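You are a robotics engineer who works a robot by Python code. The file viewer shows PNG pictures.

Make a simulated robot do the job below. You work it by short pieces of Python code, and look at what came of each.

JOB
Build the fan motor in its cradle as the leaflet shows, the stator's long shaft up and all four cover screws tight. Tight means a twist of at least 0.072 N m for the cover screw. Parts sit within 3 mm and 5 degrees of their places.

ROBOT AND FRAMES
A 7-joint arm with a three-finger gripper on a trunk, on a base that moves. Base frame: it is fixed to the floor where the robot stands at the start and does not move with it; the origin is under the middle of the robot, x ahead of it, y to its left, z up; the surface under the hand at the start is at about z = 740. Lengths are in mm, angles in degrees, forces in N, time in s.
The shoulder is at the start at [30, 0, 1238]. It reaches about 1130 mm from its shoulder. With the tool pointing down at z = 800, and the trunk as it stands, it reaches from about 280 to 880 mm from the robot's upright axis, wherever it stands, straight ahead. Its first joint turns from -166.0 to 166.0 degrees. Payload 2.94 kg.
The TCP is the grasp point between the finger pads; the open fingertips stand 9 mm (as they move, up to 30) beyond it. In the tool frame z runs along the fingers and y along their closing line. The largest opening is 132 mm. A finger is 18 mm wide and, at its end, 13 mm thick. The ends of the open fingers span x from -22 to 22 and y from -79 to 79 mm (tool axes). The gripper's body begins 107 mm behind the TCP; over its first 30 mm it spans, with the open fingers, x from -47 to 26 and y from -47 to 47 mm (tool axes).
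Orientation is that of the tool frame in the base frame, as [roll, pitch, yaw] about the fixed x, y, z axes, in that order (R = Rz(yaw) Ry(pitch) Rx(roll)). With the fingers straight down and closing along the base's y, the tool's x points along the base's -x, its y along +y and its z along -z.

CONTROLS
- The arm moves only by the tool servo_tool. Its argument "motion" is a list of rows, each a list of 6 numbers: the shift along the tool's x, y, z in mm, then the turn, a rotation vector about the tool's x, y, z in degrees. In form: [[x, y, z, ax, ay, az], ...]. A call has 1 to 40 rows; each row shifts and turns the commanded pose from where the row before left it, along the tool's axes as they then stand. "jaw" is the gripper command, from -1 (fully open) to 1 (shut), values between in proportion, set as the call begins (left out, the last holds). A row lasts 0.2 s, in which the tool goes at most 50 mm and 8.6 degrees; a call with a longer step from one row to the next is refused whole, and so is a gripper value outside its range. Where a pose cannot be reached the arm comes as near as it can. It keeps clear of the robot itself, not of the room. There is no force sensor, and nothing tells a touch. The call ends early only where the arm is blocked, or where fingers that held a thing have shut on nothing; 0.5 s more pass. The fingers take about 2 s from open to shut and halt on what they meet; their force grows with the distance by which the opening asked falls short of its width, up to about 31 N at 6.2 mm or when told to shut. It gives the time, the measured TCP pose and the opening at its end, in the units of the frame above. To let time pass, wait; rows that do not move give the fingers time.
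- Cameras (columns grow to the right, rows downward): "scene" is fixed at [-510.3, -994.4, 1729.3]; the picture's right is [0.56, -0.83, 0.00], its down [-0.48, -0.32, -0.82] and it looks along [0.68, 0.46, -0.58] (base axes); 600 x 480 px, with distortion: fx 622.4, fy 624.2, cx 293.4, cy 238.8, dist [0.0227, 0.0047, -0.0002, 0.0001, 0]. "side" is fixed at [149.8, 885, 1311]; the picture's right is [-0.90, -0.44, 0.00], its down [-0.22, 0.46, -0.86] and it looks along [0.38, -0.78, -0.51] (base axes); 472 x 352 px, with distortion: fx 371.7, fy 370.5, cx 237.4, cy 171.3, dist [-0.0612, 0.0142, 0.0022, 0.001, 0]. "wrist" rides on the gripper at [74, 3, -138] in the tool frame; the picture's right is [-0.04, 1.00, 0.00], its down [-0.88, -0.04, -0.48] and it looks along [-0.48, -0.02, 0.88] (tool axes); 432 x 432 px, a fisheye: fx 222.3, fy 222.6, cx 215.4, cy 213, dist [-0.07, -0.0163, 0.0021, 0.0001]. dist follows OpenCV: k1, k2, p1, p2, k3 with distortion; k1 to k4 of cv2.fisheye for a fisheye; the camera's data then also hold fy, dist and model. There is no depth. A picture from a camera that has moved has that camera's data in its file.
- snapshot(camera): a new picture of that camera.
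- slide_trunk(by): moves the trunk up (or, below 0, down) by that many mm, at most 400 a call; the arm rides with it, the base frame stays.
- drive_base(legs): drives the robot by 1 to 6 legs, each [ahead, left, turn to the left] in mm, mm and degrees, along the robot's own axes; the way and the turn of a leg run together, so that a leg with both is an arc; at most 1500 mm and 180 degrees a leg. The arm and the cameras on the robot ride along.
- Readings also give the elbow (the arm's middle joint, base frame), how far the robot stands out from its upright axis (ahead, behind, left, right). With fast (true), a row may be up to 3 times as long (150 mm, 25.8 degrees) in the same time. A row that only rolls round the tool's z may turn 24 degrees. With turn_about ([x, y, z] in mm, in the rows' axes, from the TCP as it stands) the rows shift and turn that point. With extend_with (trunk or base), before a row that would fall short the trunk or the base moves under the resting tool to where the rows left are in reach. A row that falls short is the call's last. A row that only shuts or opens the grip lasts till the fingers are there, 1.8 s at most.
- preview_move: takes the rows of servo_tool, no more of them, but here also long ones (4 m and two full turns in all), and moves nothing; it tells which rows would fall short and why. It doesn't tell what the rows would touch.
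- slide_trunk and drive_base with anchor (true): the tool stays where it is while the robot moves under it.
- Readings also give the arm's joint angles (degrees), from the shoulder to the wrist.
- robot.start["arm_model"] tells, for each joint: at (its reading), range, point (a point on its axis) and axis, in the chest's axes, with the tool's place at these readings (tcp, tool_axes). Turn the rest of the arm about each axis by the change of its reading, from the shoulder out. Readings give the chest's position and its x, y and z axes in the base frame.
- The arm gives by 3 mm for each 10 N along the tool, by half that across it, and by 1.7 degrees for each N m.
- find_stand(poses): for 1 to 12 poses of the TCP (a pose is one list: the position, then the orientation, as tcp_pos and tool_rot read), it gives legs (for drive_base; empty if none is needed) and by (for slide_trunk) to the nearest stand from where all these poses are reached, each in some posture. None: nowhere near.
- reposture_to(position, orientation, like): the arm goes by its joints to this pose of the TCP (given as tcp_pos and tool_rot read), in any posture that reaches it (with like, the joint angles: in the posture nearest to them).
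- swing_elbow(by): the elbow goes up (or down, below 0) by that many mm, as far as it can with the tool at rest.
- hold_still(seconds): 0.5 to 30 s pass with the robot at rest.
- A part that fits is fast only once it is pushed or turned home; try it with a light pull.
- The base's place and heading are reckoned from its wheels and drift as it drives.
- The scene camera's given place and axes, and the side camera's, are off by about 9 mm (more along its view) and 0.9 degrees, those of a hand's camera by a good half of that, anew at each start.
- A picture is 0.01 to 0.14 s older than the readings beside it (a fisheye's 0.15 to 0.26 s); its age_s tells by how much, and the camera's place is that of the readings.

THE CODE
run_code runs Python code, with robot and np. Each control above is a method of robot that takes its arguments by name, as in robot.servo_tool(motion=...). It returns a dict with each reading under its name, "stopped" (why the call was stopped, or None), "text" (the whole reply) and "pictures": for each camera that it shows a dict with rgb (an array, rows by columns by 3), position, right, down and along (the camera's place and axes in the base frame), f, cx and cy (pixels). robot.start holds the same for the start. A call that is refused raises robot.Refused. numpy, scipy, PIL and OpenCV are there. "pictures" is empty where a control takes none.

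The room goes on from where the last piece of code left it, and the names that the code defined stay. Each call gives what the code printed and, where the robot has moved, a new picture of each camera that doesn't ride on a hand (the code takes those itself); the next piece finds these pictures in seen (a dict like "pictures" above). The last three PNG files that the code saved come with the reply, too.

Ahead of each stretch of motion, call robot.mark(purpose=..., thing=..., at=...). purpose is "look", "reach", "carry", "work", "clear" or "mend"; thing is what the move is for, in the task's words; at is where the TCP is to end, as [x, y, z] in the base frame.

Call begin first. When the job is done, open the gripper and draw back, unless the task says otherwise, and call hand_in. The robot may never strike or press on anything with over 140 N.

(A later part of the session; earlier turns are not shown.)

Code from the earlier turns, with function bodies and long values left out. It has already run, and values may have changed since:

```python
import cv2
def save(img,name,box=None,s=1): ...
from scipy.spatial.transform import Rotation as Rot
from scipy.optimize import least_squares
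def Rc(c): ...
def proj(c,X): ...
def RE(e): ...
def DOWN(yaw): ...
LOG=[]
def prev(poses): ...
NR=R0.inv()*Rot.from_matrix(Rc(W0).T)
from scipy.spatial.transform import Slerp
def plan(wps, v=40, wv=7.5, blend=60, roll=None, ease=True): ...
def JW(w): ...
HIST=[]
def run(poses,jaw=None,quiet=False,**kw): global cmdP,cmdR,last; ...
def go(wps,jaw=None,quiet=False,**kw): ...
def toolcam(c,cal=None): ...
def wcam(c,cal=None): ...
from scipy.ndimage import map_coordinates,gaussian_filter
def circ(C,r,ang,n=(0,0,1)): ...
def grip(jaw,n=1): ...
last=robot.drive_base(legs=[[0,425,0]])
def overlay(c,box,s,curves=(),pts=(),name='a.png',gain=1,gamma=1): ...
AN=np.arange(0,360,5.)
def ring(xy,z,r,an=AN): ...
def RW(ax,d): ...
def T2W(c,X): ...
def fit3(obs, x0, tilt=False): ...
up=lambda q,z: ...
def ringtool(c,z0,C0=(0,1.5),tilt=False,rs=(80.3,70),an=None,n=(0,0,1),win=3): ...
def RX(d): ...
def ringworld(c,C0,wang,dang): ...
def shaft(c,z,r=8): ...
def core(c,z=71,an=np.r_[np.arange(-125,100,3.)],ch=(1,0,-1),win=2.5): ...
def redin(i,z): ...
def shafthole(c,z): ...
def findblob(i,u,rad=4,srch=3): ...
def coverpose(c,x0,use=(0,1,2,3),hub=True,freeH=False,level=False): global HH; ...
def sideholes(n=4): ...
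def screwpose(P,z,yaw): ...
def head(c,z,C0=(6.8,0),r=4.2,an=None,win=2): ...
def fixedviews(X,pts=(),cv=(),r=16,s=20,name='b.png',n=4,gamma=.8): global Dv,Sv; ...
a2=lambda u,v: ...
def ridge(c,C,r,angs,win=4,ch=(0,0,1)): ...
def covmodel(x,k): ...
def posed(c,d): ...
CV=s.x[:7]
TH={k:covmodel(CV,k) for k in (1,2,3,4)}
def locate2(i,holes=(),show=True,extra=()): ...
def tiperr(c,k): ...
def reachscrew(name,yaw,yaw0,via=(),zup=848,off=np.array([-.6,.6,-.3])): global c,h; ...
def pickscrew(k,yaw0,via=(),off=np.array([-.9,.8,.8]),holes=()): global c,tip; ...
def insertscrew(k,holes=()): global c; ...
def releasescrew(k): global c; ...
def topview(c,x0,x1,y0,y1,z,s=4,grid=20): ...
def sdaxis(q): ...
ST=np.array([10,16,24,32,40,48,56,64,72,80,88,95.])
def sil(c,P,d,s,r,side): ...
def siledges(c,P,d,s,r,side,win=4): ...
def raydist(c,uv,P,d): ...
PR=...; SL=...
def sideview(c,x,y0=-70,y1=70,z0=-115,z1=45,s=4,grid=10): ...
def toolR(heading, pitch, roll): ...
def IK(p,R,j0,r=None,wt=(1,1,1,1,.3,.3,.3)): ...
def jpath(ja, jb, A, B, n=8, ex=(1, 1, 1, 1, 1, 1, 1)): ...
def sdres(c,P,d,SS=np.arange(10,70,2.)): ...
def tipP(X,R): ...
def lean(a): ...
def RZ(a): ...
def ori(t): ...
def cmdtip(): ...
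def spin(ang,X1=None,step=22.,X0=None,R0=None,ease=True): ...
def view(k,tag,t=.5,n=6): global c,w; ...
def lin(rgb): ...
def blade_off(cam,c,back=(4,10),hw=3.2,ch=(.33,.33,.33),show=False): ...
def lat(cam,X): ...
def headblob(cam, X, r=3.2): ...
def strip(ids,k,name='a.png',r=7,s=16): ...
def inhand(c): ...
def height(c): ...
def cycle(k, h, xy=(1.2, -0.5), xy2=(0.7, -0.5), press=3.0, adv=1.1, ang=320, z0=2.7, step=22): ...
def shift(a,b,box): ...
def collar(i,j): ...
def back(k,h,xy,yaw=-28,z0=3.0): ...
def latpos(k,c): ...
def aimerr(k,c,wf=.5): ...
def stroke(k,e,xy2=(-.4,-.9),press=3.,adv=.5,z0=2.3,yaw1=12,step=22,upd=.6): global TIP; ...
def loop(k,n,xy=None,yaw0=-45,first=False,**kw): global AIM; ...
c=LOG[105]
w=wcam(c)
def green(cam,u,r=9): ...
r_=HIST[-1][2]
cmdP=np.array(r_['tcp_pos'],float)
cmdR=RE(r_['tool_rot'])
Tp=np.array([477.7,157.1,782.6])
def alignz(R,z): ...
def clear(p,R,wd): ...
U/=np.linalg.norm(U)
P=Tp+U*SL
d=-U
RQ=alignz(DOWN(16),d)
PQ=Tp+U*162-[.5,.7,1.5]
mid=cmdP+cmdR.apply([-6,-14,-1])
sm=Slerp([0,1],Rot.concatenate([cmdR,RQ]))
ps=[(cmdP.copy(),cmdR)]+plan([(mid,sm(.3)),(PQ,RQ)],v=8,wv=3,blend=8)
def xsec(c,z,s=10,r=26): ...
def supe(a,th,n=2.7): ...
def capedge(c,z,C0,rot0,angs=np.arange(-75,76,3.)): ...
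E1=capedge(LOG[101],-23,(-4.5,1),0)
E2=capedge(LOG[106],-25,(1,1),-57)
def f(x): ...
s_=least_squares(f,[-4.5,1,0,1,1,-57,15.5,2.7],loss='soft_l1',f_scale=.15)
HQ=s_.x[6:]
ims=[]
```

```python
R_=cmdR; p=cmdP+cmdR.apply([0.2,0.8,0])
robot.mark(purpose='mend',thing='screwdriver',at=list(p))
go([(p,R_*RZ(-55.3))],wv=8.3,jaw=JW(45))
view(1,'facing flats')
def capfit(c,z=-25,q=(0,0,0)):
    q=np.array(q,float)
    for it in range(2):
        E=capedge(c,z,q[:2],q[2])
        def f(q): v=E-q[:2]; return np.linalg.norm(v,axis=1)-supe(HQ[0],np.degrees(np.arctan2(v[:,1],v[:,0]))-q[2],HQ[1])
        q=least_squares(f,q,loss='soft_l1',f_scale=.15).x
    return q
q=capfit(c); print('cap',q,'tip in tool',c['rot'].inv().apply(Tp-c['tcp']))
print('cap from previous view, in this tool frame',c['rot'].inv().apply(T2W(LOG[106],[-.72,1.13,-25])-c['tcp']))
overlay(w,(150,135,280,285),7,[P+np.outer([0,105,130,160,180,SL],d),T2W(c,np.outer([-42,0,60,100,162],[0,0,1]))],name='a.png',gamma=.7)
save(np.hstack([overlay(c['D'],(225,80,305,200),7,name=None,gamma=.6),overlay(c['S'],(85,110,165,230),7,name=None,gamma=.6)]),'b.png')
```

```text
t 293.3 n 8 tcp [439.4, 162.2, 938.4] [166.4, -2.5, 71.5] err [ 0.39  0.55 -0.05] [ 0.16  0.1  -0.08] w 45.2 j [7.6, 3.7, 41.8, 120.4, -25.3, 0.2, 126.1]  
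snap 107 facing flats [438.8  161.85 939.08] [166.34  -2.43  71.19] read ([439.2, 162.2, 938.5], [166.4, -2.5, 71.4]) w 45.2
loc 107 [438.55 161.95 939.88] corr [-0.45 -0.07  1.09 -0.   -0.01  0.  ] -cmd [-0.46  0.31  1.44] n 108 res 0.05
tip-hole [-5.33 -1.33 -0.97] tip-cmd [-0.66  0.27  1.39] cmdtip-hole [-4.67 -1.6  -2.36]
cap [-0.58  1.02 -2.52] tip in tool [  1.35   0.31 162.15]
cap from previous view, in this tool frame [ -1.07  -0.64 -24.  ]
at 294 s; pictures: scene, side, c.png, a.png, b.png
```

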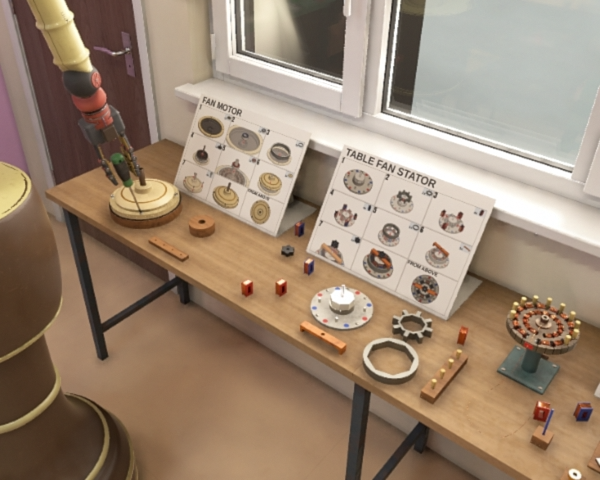

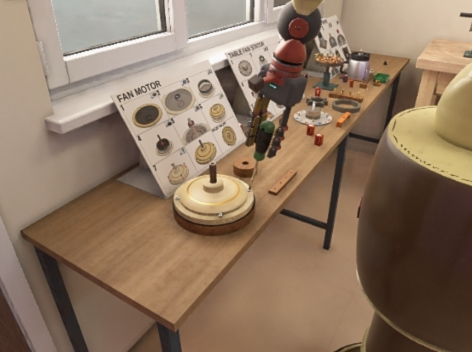

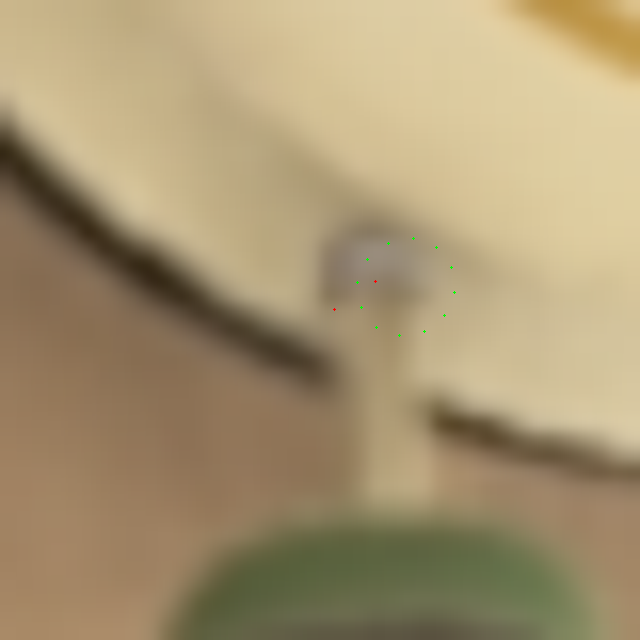

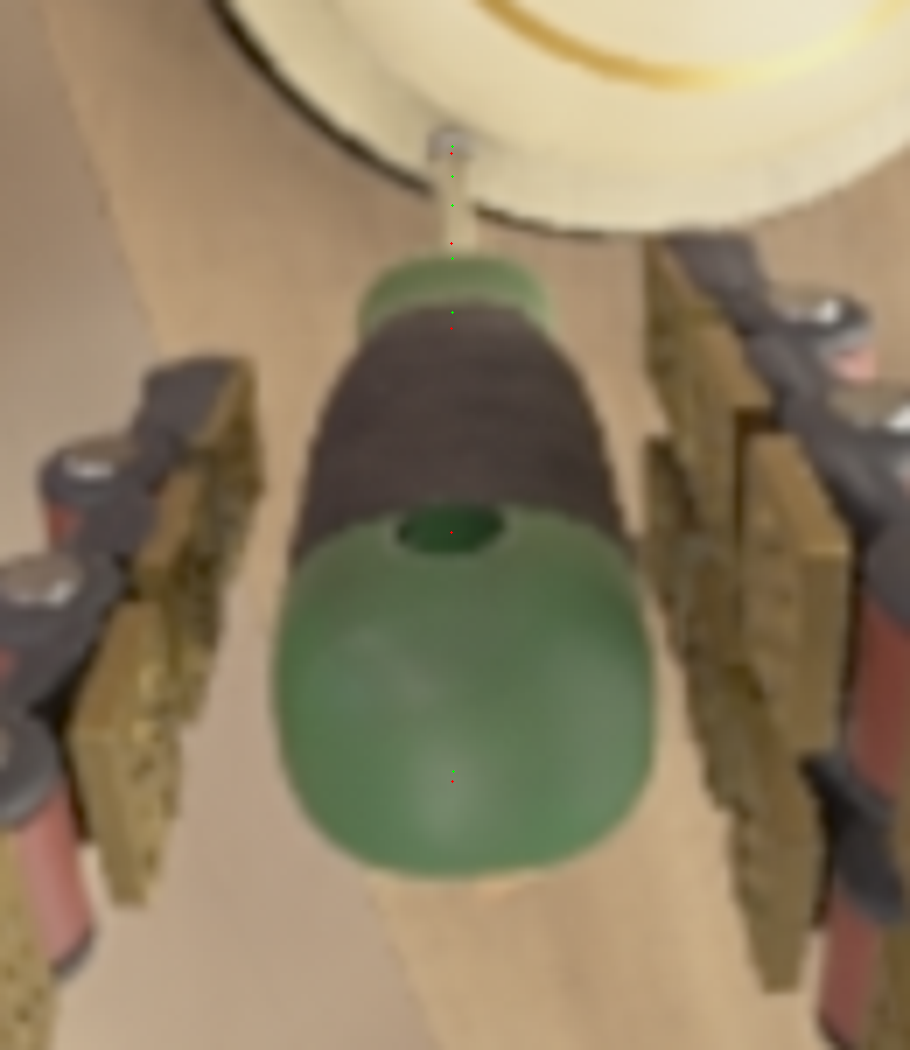

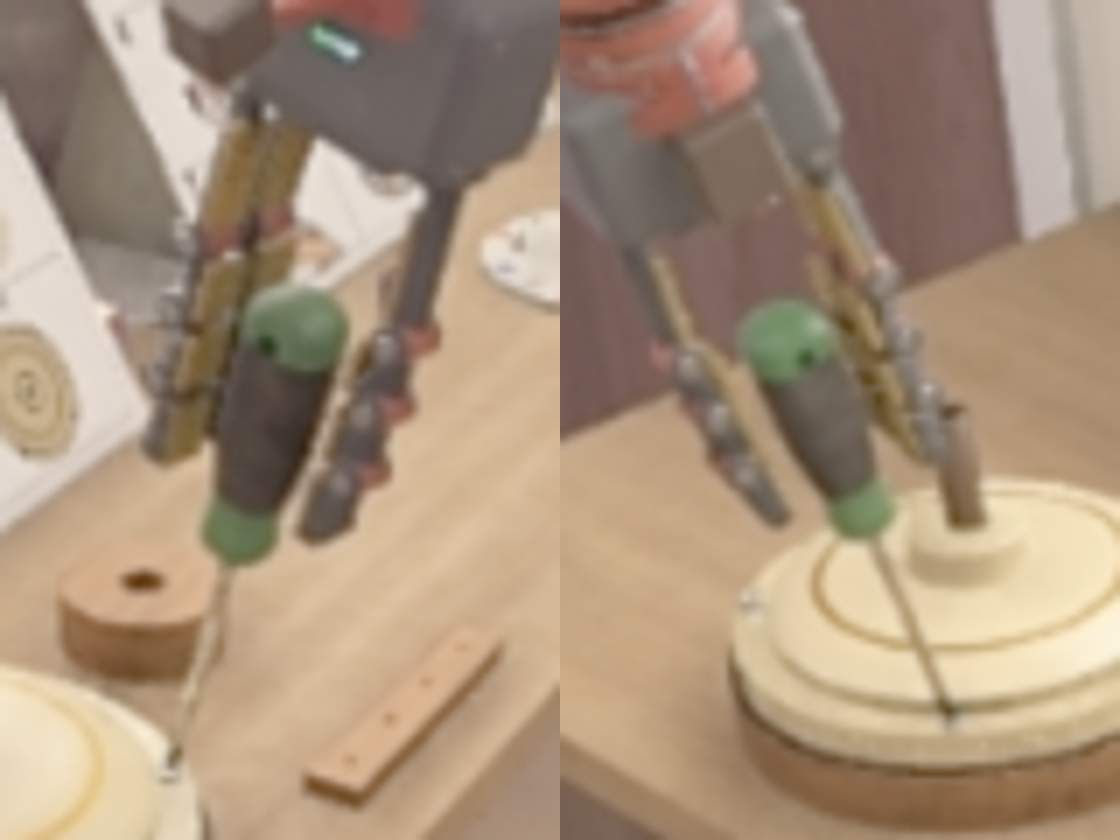

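```python
robot.mark(purpose='mend',thing='screwdriver',at=list(cmdP))
grip(1); view(1,'regripped'); print('cap',capfit(c),'tip in tool',c['rot'].inv().apply(Tp-c['tcp']))
overlay(w,(150,135,280,285),7,[P+np.outer([0,105,130,160,180,SL],d),T2W(c,np.outer([-42,0,60,100,162],[0,0,1]))],name='a.png',gamma=.7)
if 29<last['gripper_width']<34:
    TIP=c['rot'].inv().apply(Tp-c['tcp']); BD=np.array([0,0,1.]); X=cmdtip(); print(X-Tp)
    sm=Slerp([0,1],Rot.concatenate([cmdR,alignz(cmdR,np.array([0,0,-1.]))])); X1=Tp+[-.2,-.4,-4.5]
    ps=[tipP(X+(X1-X)*t,sm(t)) for t in (.06,.16,.3,.5,.7,.88,1)]
    robot.mark(purpose='mend',thing='screwdriver',at=list(ps[-1][0]))
    run(ps); view(1,'upright again'); print('cap',capfit(c),'tip in tool',c['rot'].inv().apply(Tp-c['tcp']),height(c))
    overlay(w,(150,135,280,285),7,[T2W(c,np.outer([-42,0,60,100,162],[0,0,1]))],name='a.png',gamma=.7)
```

```text
t 294.9 n 1 tcp [437.7, 162.8, 938.5] [166.5, -2.3, 71.3] err [-1.31  1.15  0.05] [ 0.    0.26 -0.28] w 30.8 j [7.5, 3.5, 42.0, 120.2, -25.1, 0.4, 126.2]  
snap 108 regripped [438.49 162.87 938.32] [166.38  -2.37  71.22] read ([437.7, 162.7, 938.5], [166.5, -2.3, 71.3]) w 30.8
loc 108 [438.16 162.45 939.29] corr [ 0.06 -0.33  0.87 -0.   -0.01 -0.01] -cmd [-0.85  0.81  0.84] n 107 res 0.05
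tip-hole [-5.87 -0.93 -1.6 ] tip-cmd [-1.2   0.67  0.77] cmdtip-hole [-4.67 -1.6  -2.36]
cap [-1.45 -0.65 -1.6 ] tip in tool [  1.17   1.08 161.68]
[ 1.19 -0.63 -0.76]
t 297.2 n 7 tcp [476.2, 156.6, 942.2] [-179.5, 0.0, 71.3] err [0.1  0.66 2.42] [ 0.16  0.47 -0.  ] w 31.4 j [7.7, 33.1, -0.2, 128.9, 0.0, 18.3, 100.5]  
snap 109 upright again [475.57 155.63 941.67] [-179.86    0.05   71.38] read ([476.0, 156.8, 942.1], [-179.9, 0.0, 71.4]) w 30.6
loc 109 [476.81 156.14 943.8 ] corr [ 1.02 -0.07  1.92  0.   -0.03 -0.01] -cmd [0.71 0.21 4.02] n 100 res 0.04
tip-hole [-0.68  0.76  0.95] tip-cmd [0.37 0.21 4.02] cmdtip-hole [-1.05  0.55 -3.07]
cap [-1.59 -0.86 -4.36] tip in tool [  1.3    0.86 161.2 ] 1.11
at 298 s; pictures: scene, side, c.png, b.png, a.png
```

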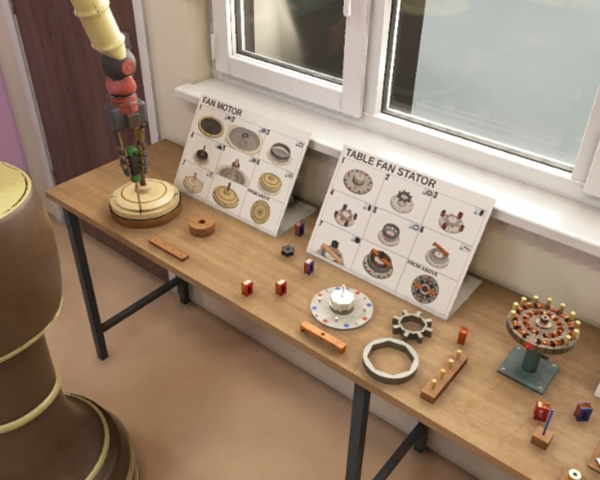

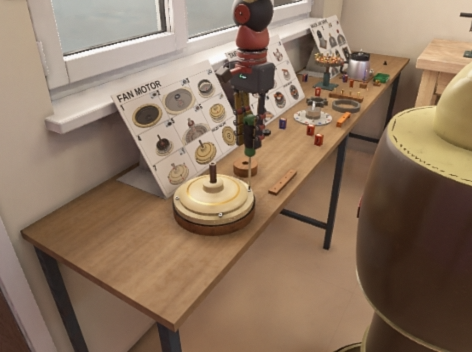

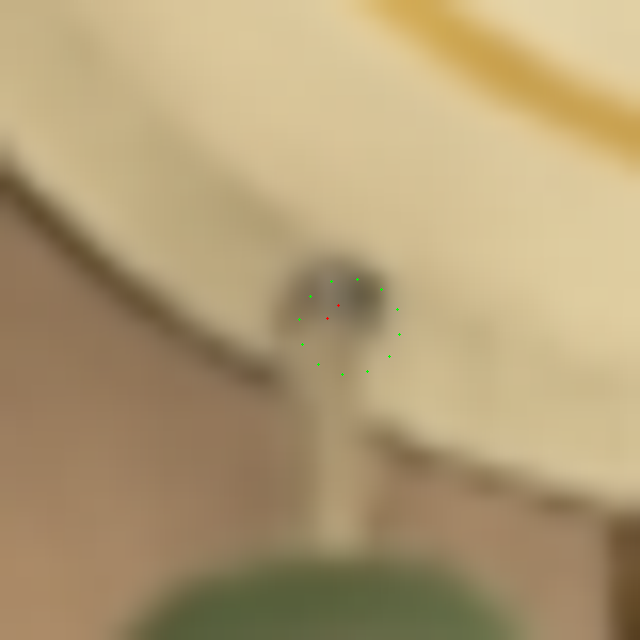

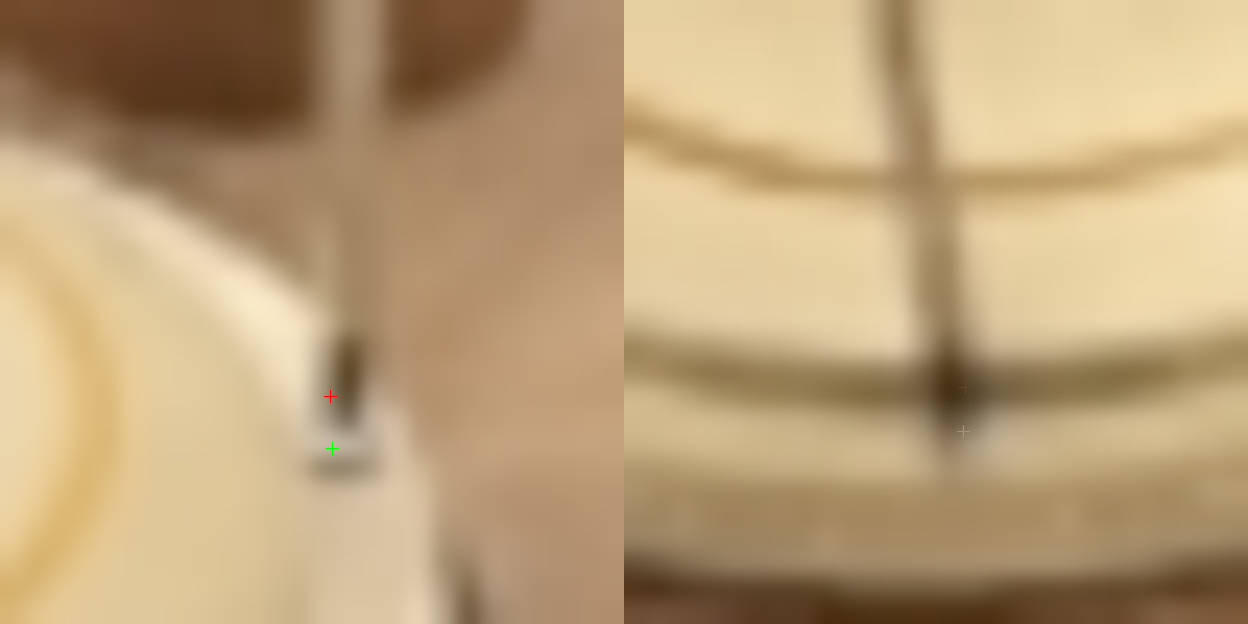

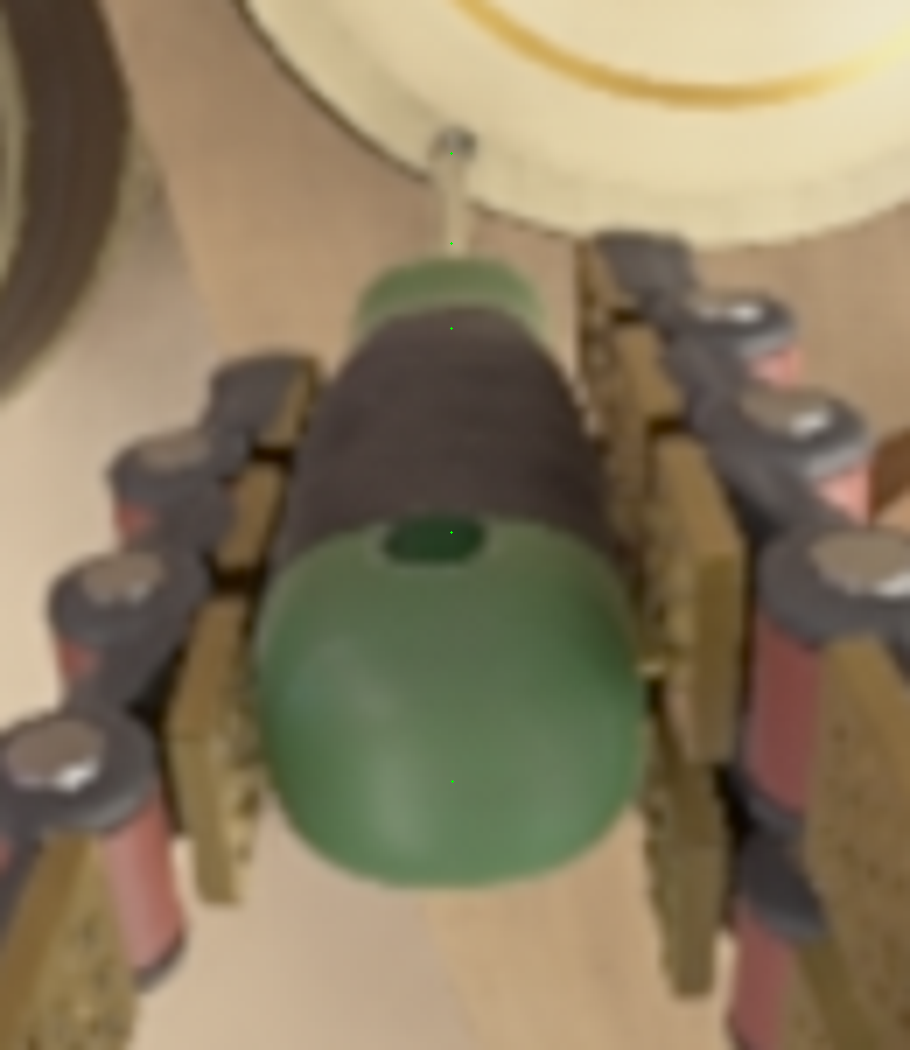

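```python
def lag():
    c_=robot.snapshot(camera='wrist')['pictures']['wrist']; Rw=Rot.from_matrix(Rc(c_).T)*NR.inv()
    l1=(RE(last['tool_rot'])*cmdR.inv()).as_rotvec(degrees=True)[2]; l2=(Rw*cmdR.inv()).as_rotvec(degrees=True)[2]
    return (l1+l2)/2,capfit(c_,q=(-1.5,-.8,-3))
robot.mark(purpose='work',thing='cover screw',at=list(cmdP))
l0,q0=lag(); print(l0,q0)
for n_ in range(4):
    run([tipP(cmdtip(),cmdR*RZ(5))]); l,q=lag(); print('lag %.2f'%l,q)
    if l>.7 or q[2]<q0[2]-2: break
```

```text
0.08762569249181995 [-1.72 -0.93 -7.25]
t 298.4 n 1 tcp [476.2, 156.8, 942.1] [-179.8, 0.1, 66.6] err [0.16 0.74 2.32] [-0.01  0.22  0.3 ] w 30.6 j [7.7, 33.1, 0.0, 128.8, 0.1, 18.1, 105.3]  
lag 0.26 [-1.49 -0.64 -2.27]
t 298.8 n 1 tcp [476.1, 157.0, 942.0] [179.9, -0.3, 63.5] err [0.11 0.81 2.22] [ 0.22 -0.23  2.2 ] w 31.5 j [7.8, 32.9, 0.2, 129.0, 1.2, 17.6, 107.2]  
lag 2.15 [-1.45 -0.52 -3.31]
at 299 s; pictures: scene, side
```

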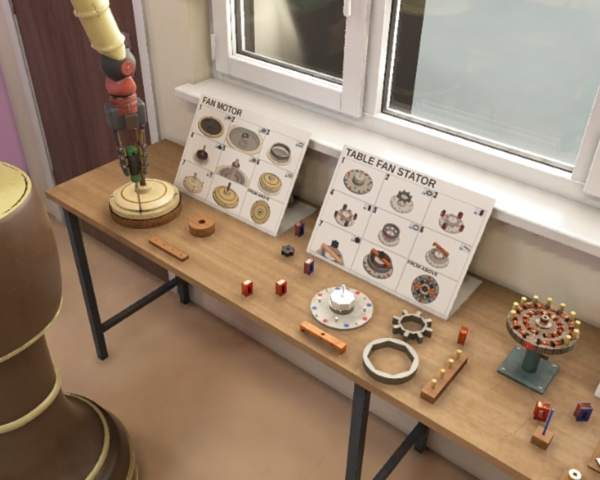

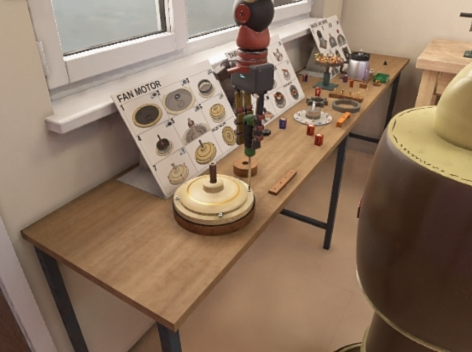

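```python
print(lag())
view(1,'screw 1 tight',t=0); print(capfit(c,q=(-1.5,-.8,-3)),(c['rot0']*cmdR.inv()).as_rotvec(degrees=True))
def turned(i,j,k):
    o=[]
    for key in 'DS':
        a,b_=LOG[i][key],LOG[j][key]; X=np.array(TH[k])+[0,0,6]; u=proj(a,X); t=np.cross([0,0,1],X-np.r_[CV[:2],X[2]])*np.radians(1); du=proj(a,X+t)-u
        A=gaussian_filter(np.asarray(a['rgb'],float),(.7,.7,0)); B=gaussian_filter(np.asarray(b_['rgb'],float),(.7,.7,0)); fa=A[...,2]/A[...,0]; fb=B[...,2]/B[...,0]; yy,xx=np.mgrid[-4:5,-4:5]
        s=least_squares(lambda q:(map_coordinates(fb,[u[1]+yy+du[1]*q[0],u[0]+xx+du[0]*q[0]],order=3)+q[1]-map_coordinates(fa,[u[1]+yy,u[0]+xx],order=3)).ravel(),[0.,0]); o.append(s.x[0])
    return np.array(o)
for j_ in (94,101,103,104,105,109,110): print(j_,turned(87,j_,2),turned(87,j_,3)[0].round(2),turned(87,j_,4)[1].round(2))
ims=[]
for i in (105,107,109,110):
    ims.append(np.hstack([topview(wcam(LOG[i]),TH[k][0]-12,TH[k][0]+11.99,TH[k][1]-11.99,TH[k][1]+12,CV[2]+(2 if k==1 else 6),s=10,grid=1000) for k in (1,2,3,4)]))
im=np.vstack(ims)
for a in range(4):
    for b_ in range(4): cv2.circle(im,(120+240*a,120+240*b_),43,(0,255,0),1)
save(im,'a.png')
```

```text
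(np.float64(2.1523783602095117), array([-1.52, -0.48, -4.64]))
snap 110 screw 1 tight [476.74 156.65 942.87] [179.81  -0.41  63.41] read ([476.1, 157.0, 942.0], [179.9, -0.3, 63.5]) w 31.5
loc 110 [474.1  157.85 942.8 ] corr [-2.32  1.03  0.37  0.02  0.02  0.01] -cmd [-1.88  1.66  3.02] n 98 res 0.07
tip-hole [-2.01  3.11 -0.04] tip-cmd [-0.96  2.55  3.04] cmdtip-hole [-1.05  0.55 -3.07]
[-1.56 -0.38 -3.13] [ 0.27 -0.36  2.11]
94 [-0.01 -0.01] -0.02 0.04
101 [-0.02 -0.03] 0.03 -0.02
103 [-0.04  0.15] 0.09 -0.06
104 [-0.48  0.74] 0.38 -0.97
105 [-0.72  0.98] -0.26 -0.99
109 [-0.7   0.79] -0.21 -0.99
110 [-0.71  0.9 ] -0.21 -0.95
at 299 s; pictures: c.png, b.png, a.png
```

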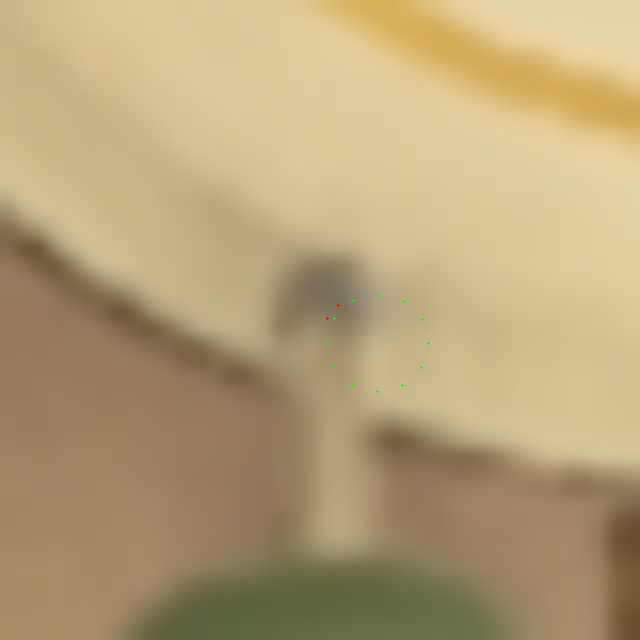

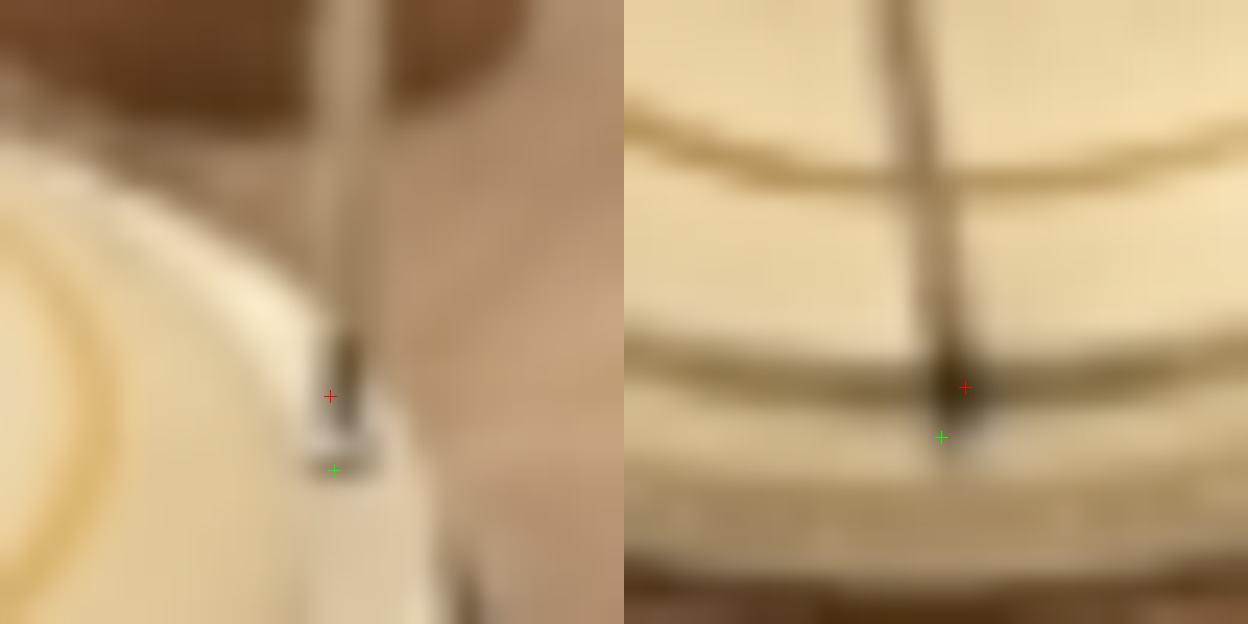

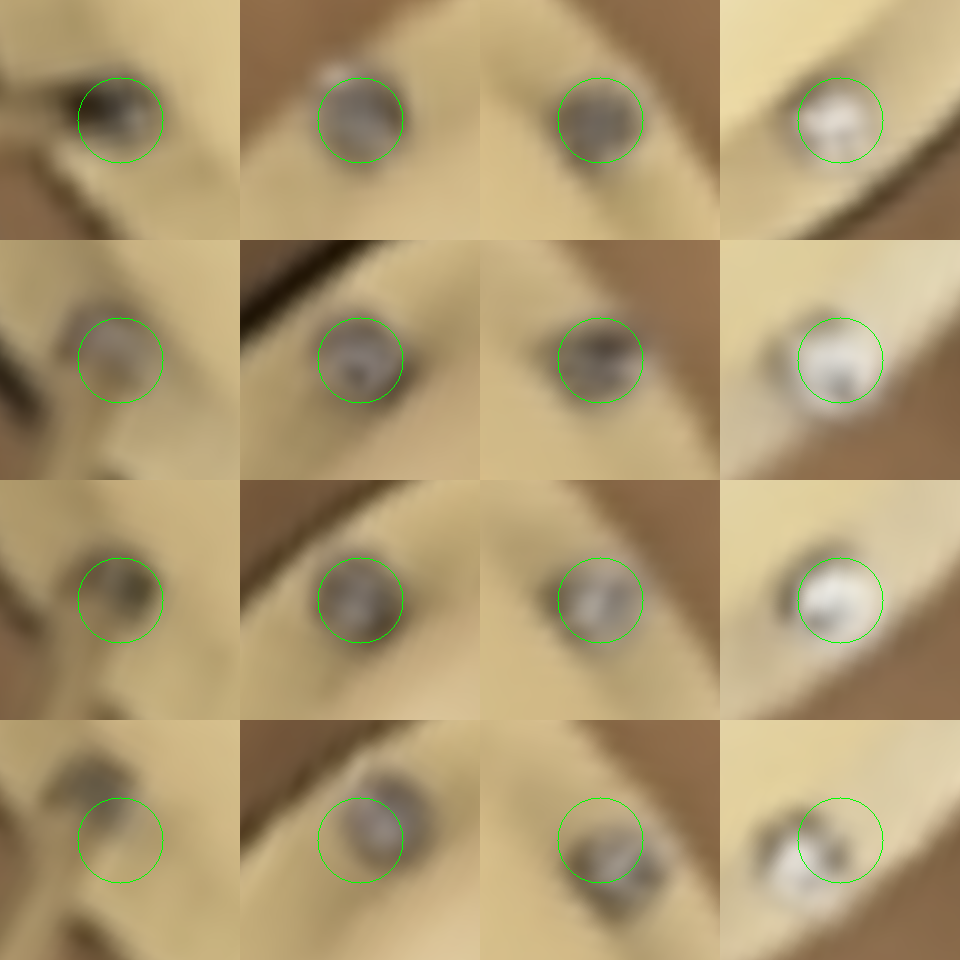

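```python
view(1,'screw 1 tight',t=.5); print(lag(),last['joint angles'],last['gripper_width'])
print(turned(87,c['id'],2),turned(87,c['id'],4))
```

```text
snap 111 screw 1 tight [476.06 155.94 941.79] [179.91  -0.32  62.  ] read ([476.5, 157.3, 943.0], [179.8, -0.4, 62.0]) w 30.6
loc 111 [476.5  156.77 943.52] corr [ 0.22  0.15  1.12  0.01 -0.01 -0.  ] -cmd [0.51 0.58 3.74] n 102 res 0.05
tip-hole [0.12 1.85 0.68] tip-cmd [1.18 1.3  3.75] cmdtip-hole [-1.05  0.55 -3.07]
(np.float64(0.6989818108297948), array([-1.01, -0.11, -2.98])) [7.8, 32.8, 0.2, 129.1, 1.0, 17.5, 108.8] 30.6
[-0.7   0.76] [ 0.01 -0.9 ]
at 299 s; pictures: scene, side, c.png, b.png
```

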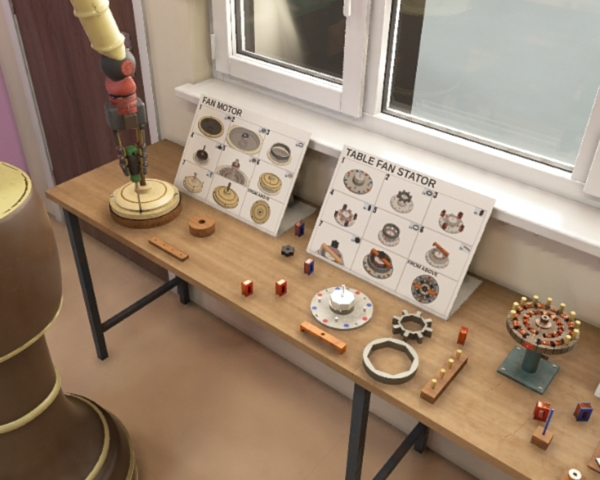

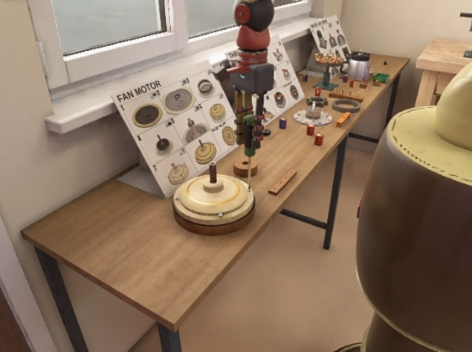

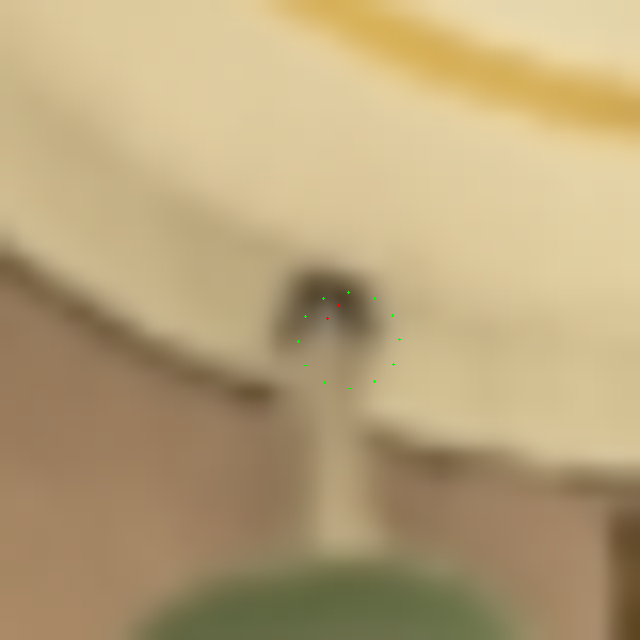

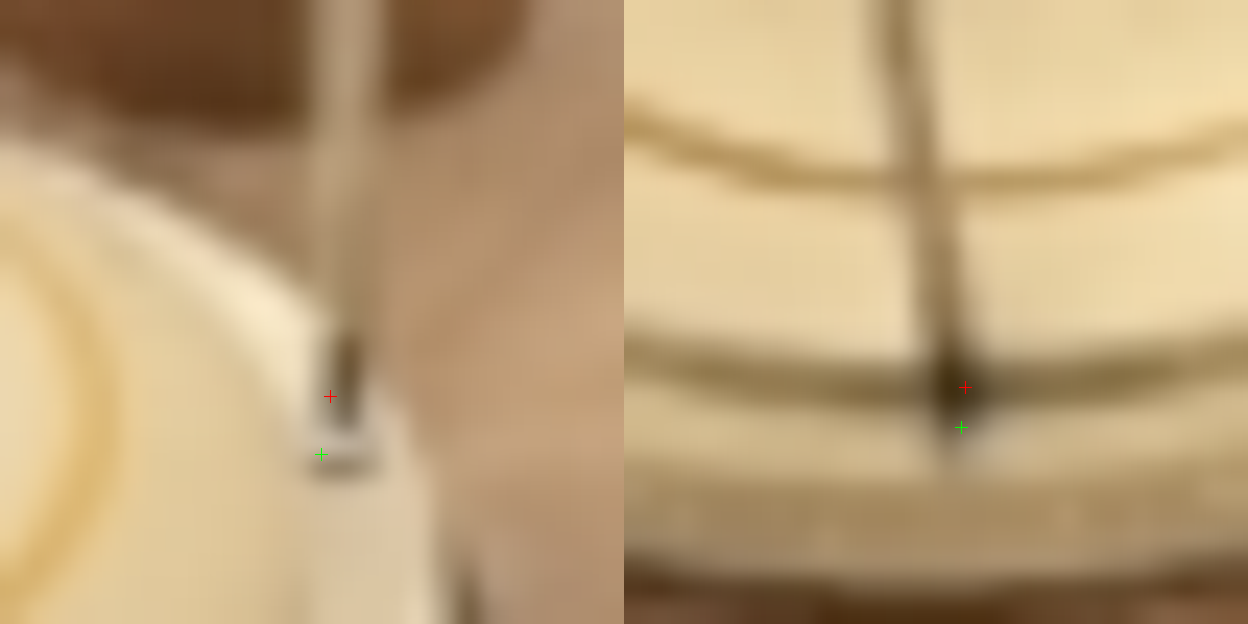

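```python
def twist(a,dz=0):
    global last
    n=int(np.ceil(abs(a)/22)); X=cmdtip(); R_=cmdR; ps=[tipP(X+[0,0,dz*(i+1)/n],R_*RZ(a*(i+1)/n)) for i in range(n)]
    run(ps+[ps[-1]]*2,quiet=True,fast=True); l,q=lag(); print('yaw %.0f lag %.2f'%(cmdR.as_euler('xyz',degrees=True)[2],l),'cap',q,'w',last['gripper_width'],'z err %.1f'%(last['tcp_pos'][2]-cmdP[2]),'t',last['t']); return l,q
for n_ in range(4):
    l,q=twist(6)
    if l>1.1 or abs(q[0]+1.2)>1.2: break
view(1,'screw 1 check',t=.5); print(lag(),height(c))
save(np.hstack([overlay(LOG[i],(175,140,260,275),5,name=None,gamma=.7) for i in (109,111,c['id'])]),'a.png')
```

```text
yaw 55 lag 1.29 cap [-0.67  0.6  -9.2 ] w 31.5 z err 3.0 t 300.0
snap 112 screw 1 check [476.47 156.48 941.89] [179.94  -0.39  56.48] read ([476.6, 157.0, 942.8], [-180.0, -0.2, 56.5]) w 31.5
loc 112 [476.7  156.12 943.09] corr [ 0.16 -0.61  0.75 -0.01 -0.01 -0.01] -cmd [ 0.75 -0.23  3.32] n 98 res 0.05
tip-hole [0.46 1.17 0.25] tip-cmd [1.52 0.62 3.33] cmdtip-hole [-1.05  0.55 -3.07]
(np.float64(1.1918687375947519), array([-0.71,  0.64, -9.47])) 0.38
at 301 s; pictures: scene, side, c.png, b.png, a.png
```

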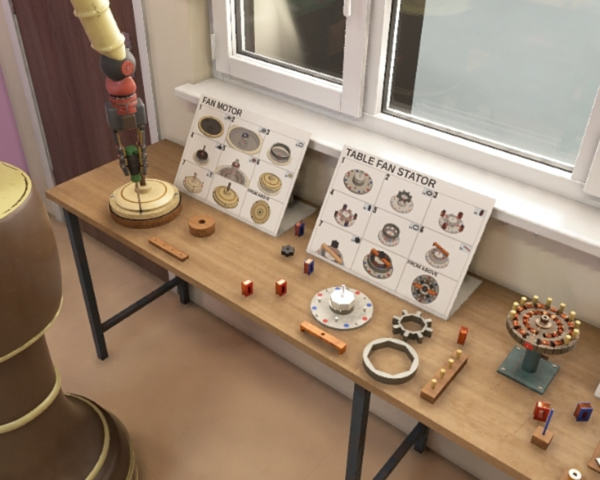

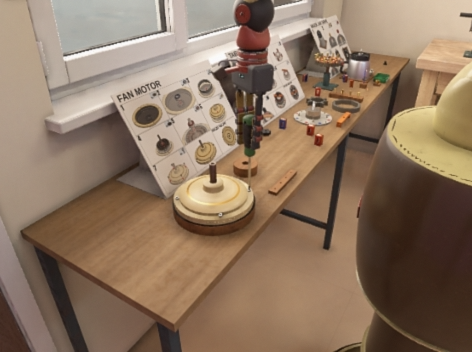

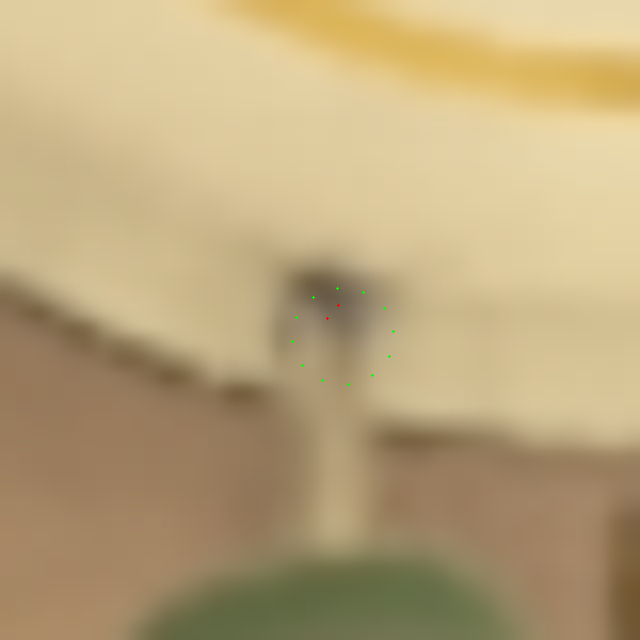

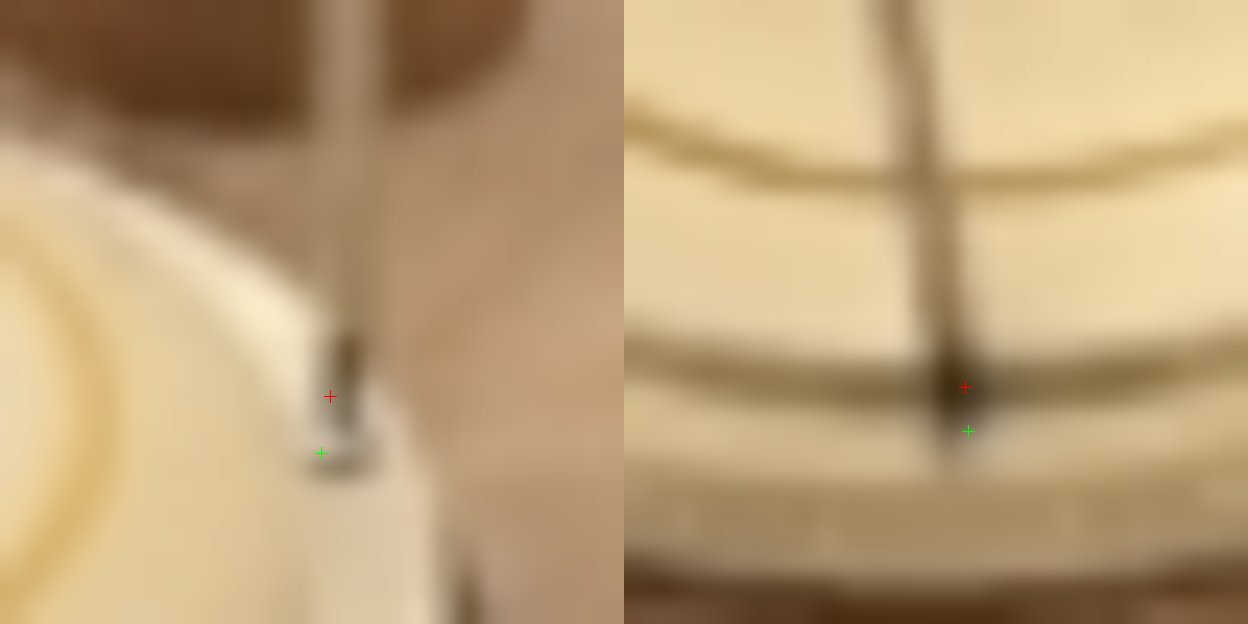

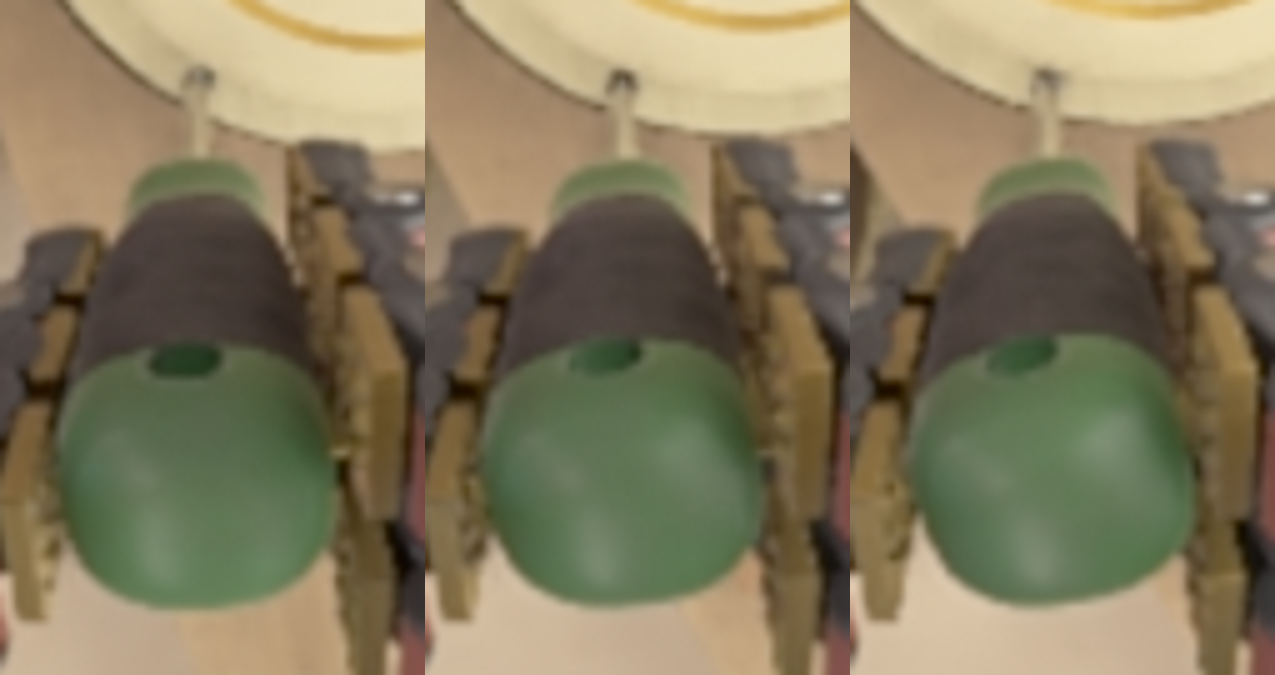

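```python
TH0={k:np.array(v).copy() for k,v in TH.items()}
for k in TH: TH[k]=np.r_[CV[:2],CV[2]]+RZ(-.32).apply(TH0[k]-np.r_[CV[:2],CV[2]])+[-.3,.15,0]
BGD,BGS=LOG[105]['D'],LOG[105]['S']
TIP=np.array([.9,.8,161.6])
robot.mark(purpose='clear',thing='cover screw',at=list(cmdP+[0,0,10]))
X=cmdtip(); R_=cmdR*RZ(-15)
ps=[tipP(X,cmdR*RZ(-8)),tipP(X,R_),tipP(X+[0,0,4],R_),tipP(X+[0,0,11],R_)]
y0=R_.as_euler('xyz',degrees=True)[2]; ang=(-16-y0)%360; N=16
for i in range(1,N+1):
    t=i/N; s=t*t*(3-2*t); s2=np.clip((t-.08)/.84,0,1); s2=s2*s2*(3-2*s2); a=np.radians(218.45+180*s2); r=91.3-32*np.sin(np.pi*s2); z=X[2]+11+(CV[2]+13-X[2]-11)*s+34*np.sin(np.pi*t)**.8
    ps.append(tipP([CV[0]+r*np.cos(a),CV[1]+r*np.sin(a),z],R_*RZ(-ang*(.5*s+.5*t))))
for p,R in ps: x=p+R.apply(TIP); print(x.round(),np.linalg.norm(x[:2]-CV[:2]).round(),end=' | ')
t_=prev(ps); print(t_)
if t_.startswith('every'):
    robot.mark(purpose='carry',thing='screwdriver',at=list(ps[-1][0]))
    run(ps,fast=True); view(3,'over 3'); print(lag())
    overlay(w,(100,90,330,320),4.5,[ring(CV[:2],CV[5],CV[4],AN[::3])],[T2W(c,TIP)],name='a.png')
```

```text
[477. 157. 778.] 92.0 | [477. 157. 778.] 92.0 | [477. 157. 782.] 92.0 | [477. 157. 789.] 92.0 | [478. 157. 798.] 91.0 | [480. 155. 805.] 90.0 | [490. 150. 811.] 87.0 | [506. 145. 816.] 81.0 | [527. 143. 820.] 74.0 | [549. 147. 823.] 66.0 | [569. 155. 825.] 61.0 | [587. 167. 826.] 59.0 | [602. 181. 826.] 61.0 | [615. 199. 825.] 66.0 | [623. 219. 822.] 74.0 | [626. 240. 819.] 81.0 | [625. 257. 815.] 87.0 | [622. 268. 810.] 90.0 | [621. 270. 803.] 91.0 | [621. 270. 794.] 91.0 | every row is in reach
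t 305.6 n 20 tcp [621.1, 270.8, 957.6] [-180.0, 0.1, -16.2] err [ 0.52 -0.29  1.83] [ 0.03  0.1  -0.2 ] w 30.6 j [-5.4, 39.5, 3.1, 104.0, 0.0, 33.1, -158.8]  
snap 113 over 3 [620.88 270.59 955.56] [179.92  -0.03 -16.42] read ([621.1, 270.8, 957.7], [-180.0, 0.1, -16.2]) w 30.6
loc 113 [621.23 271.42 957.03] corr [ 0.24  0.72  0.4   0.    0.01 -0.  ] -cmd [0.65 0.33 1.26] n 67 res 0.06
tip-hole [ 0.94 -0.04 14.26] tip-cmd [0.63 0.1  1.26] cmdtip-hole [ 0.31 -0.13 13.  ]
(np.float64(-0.30940977713723644), array([ 0.25, -0.26, -1.2 ]))
at 306 s; pictures: scene, side, c.png, b.png, a.png
```

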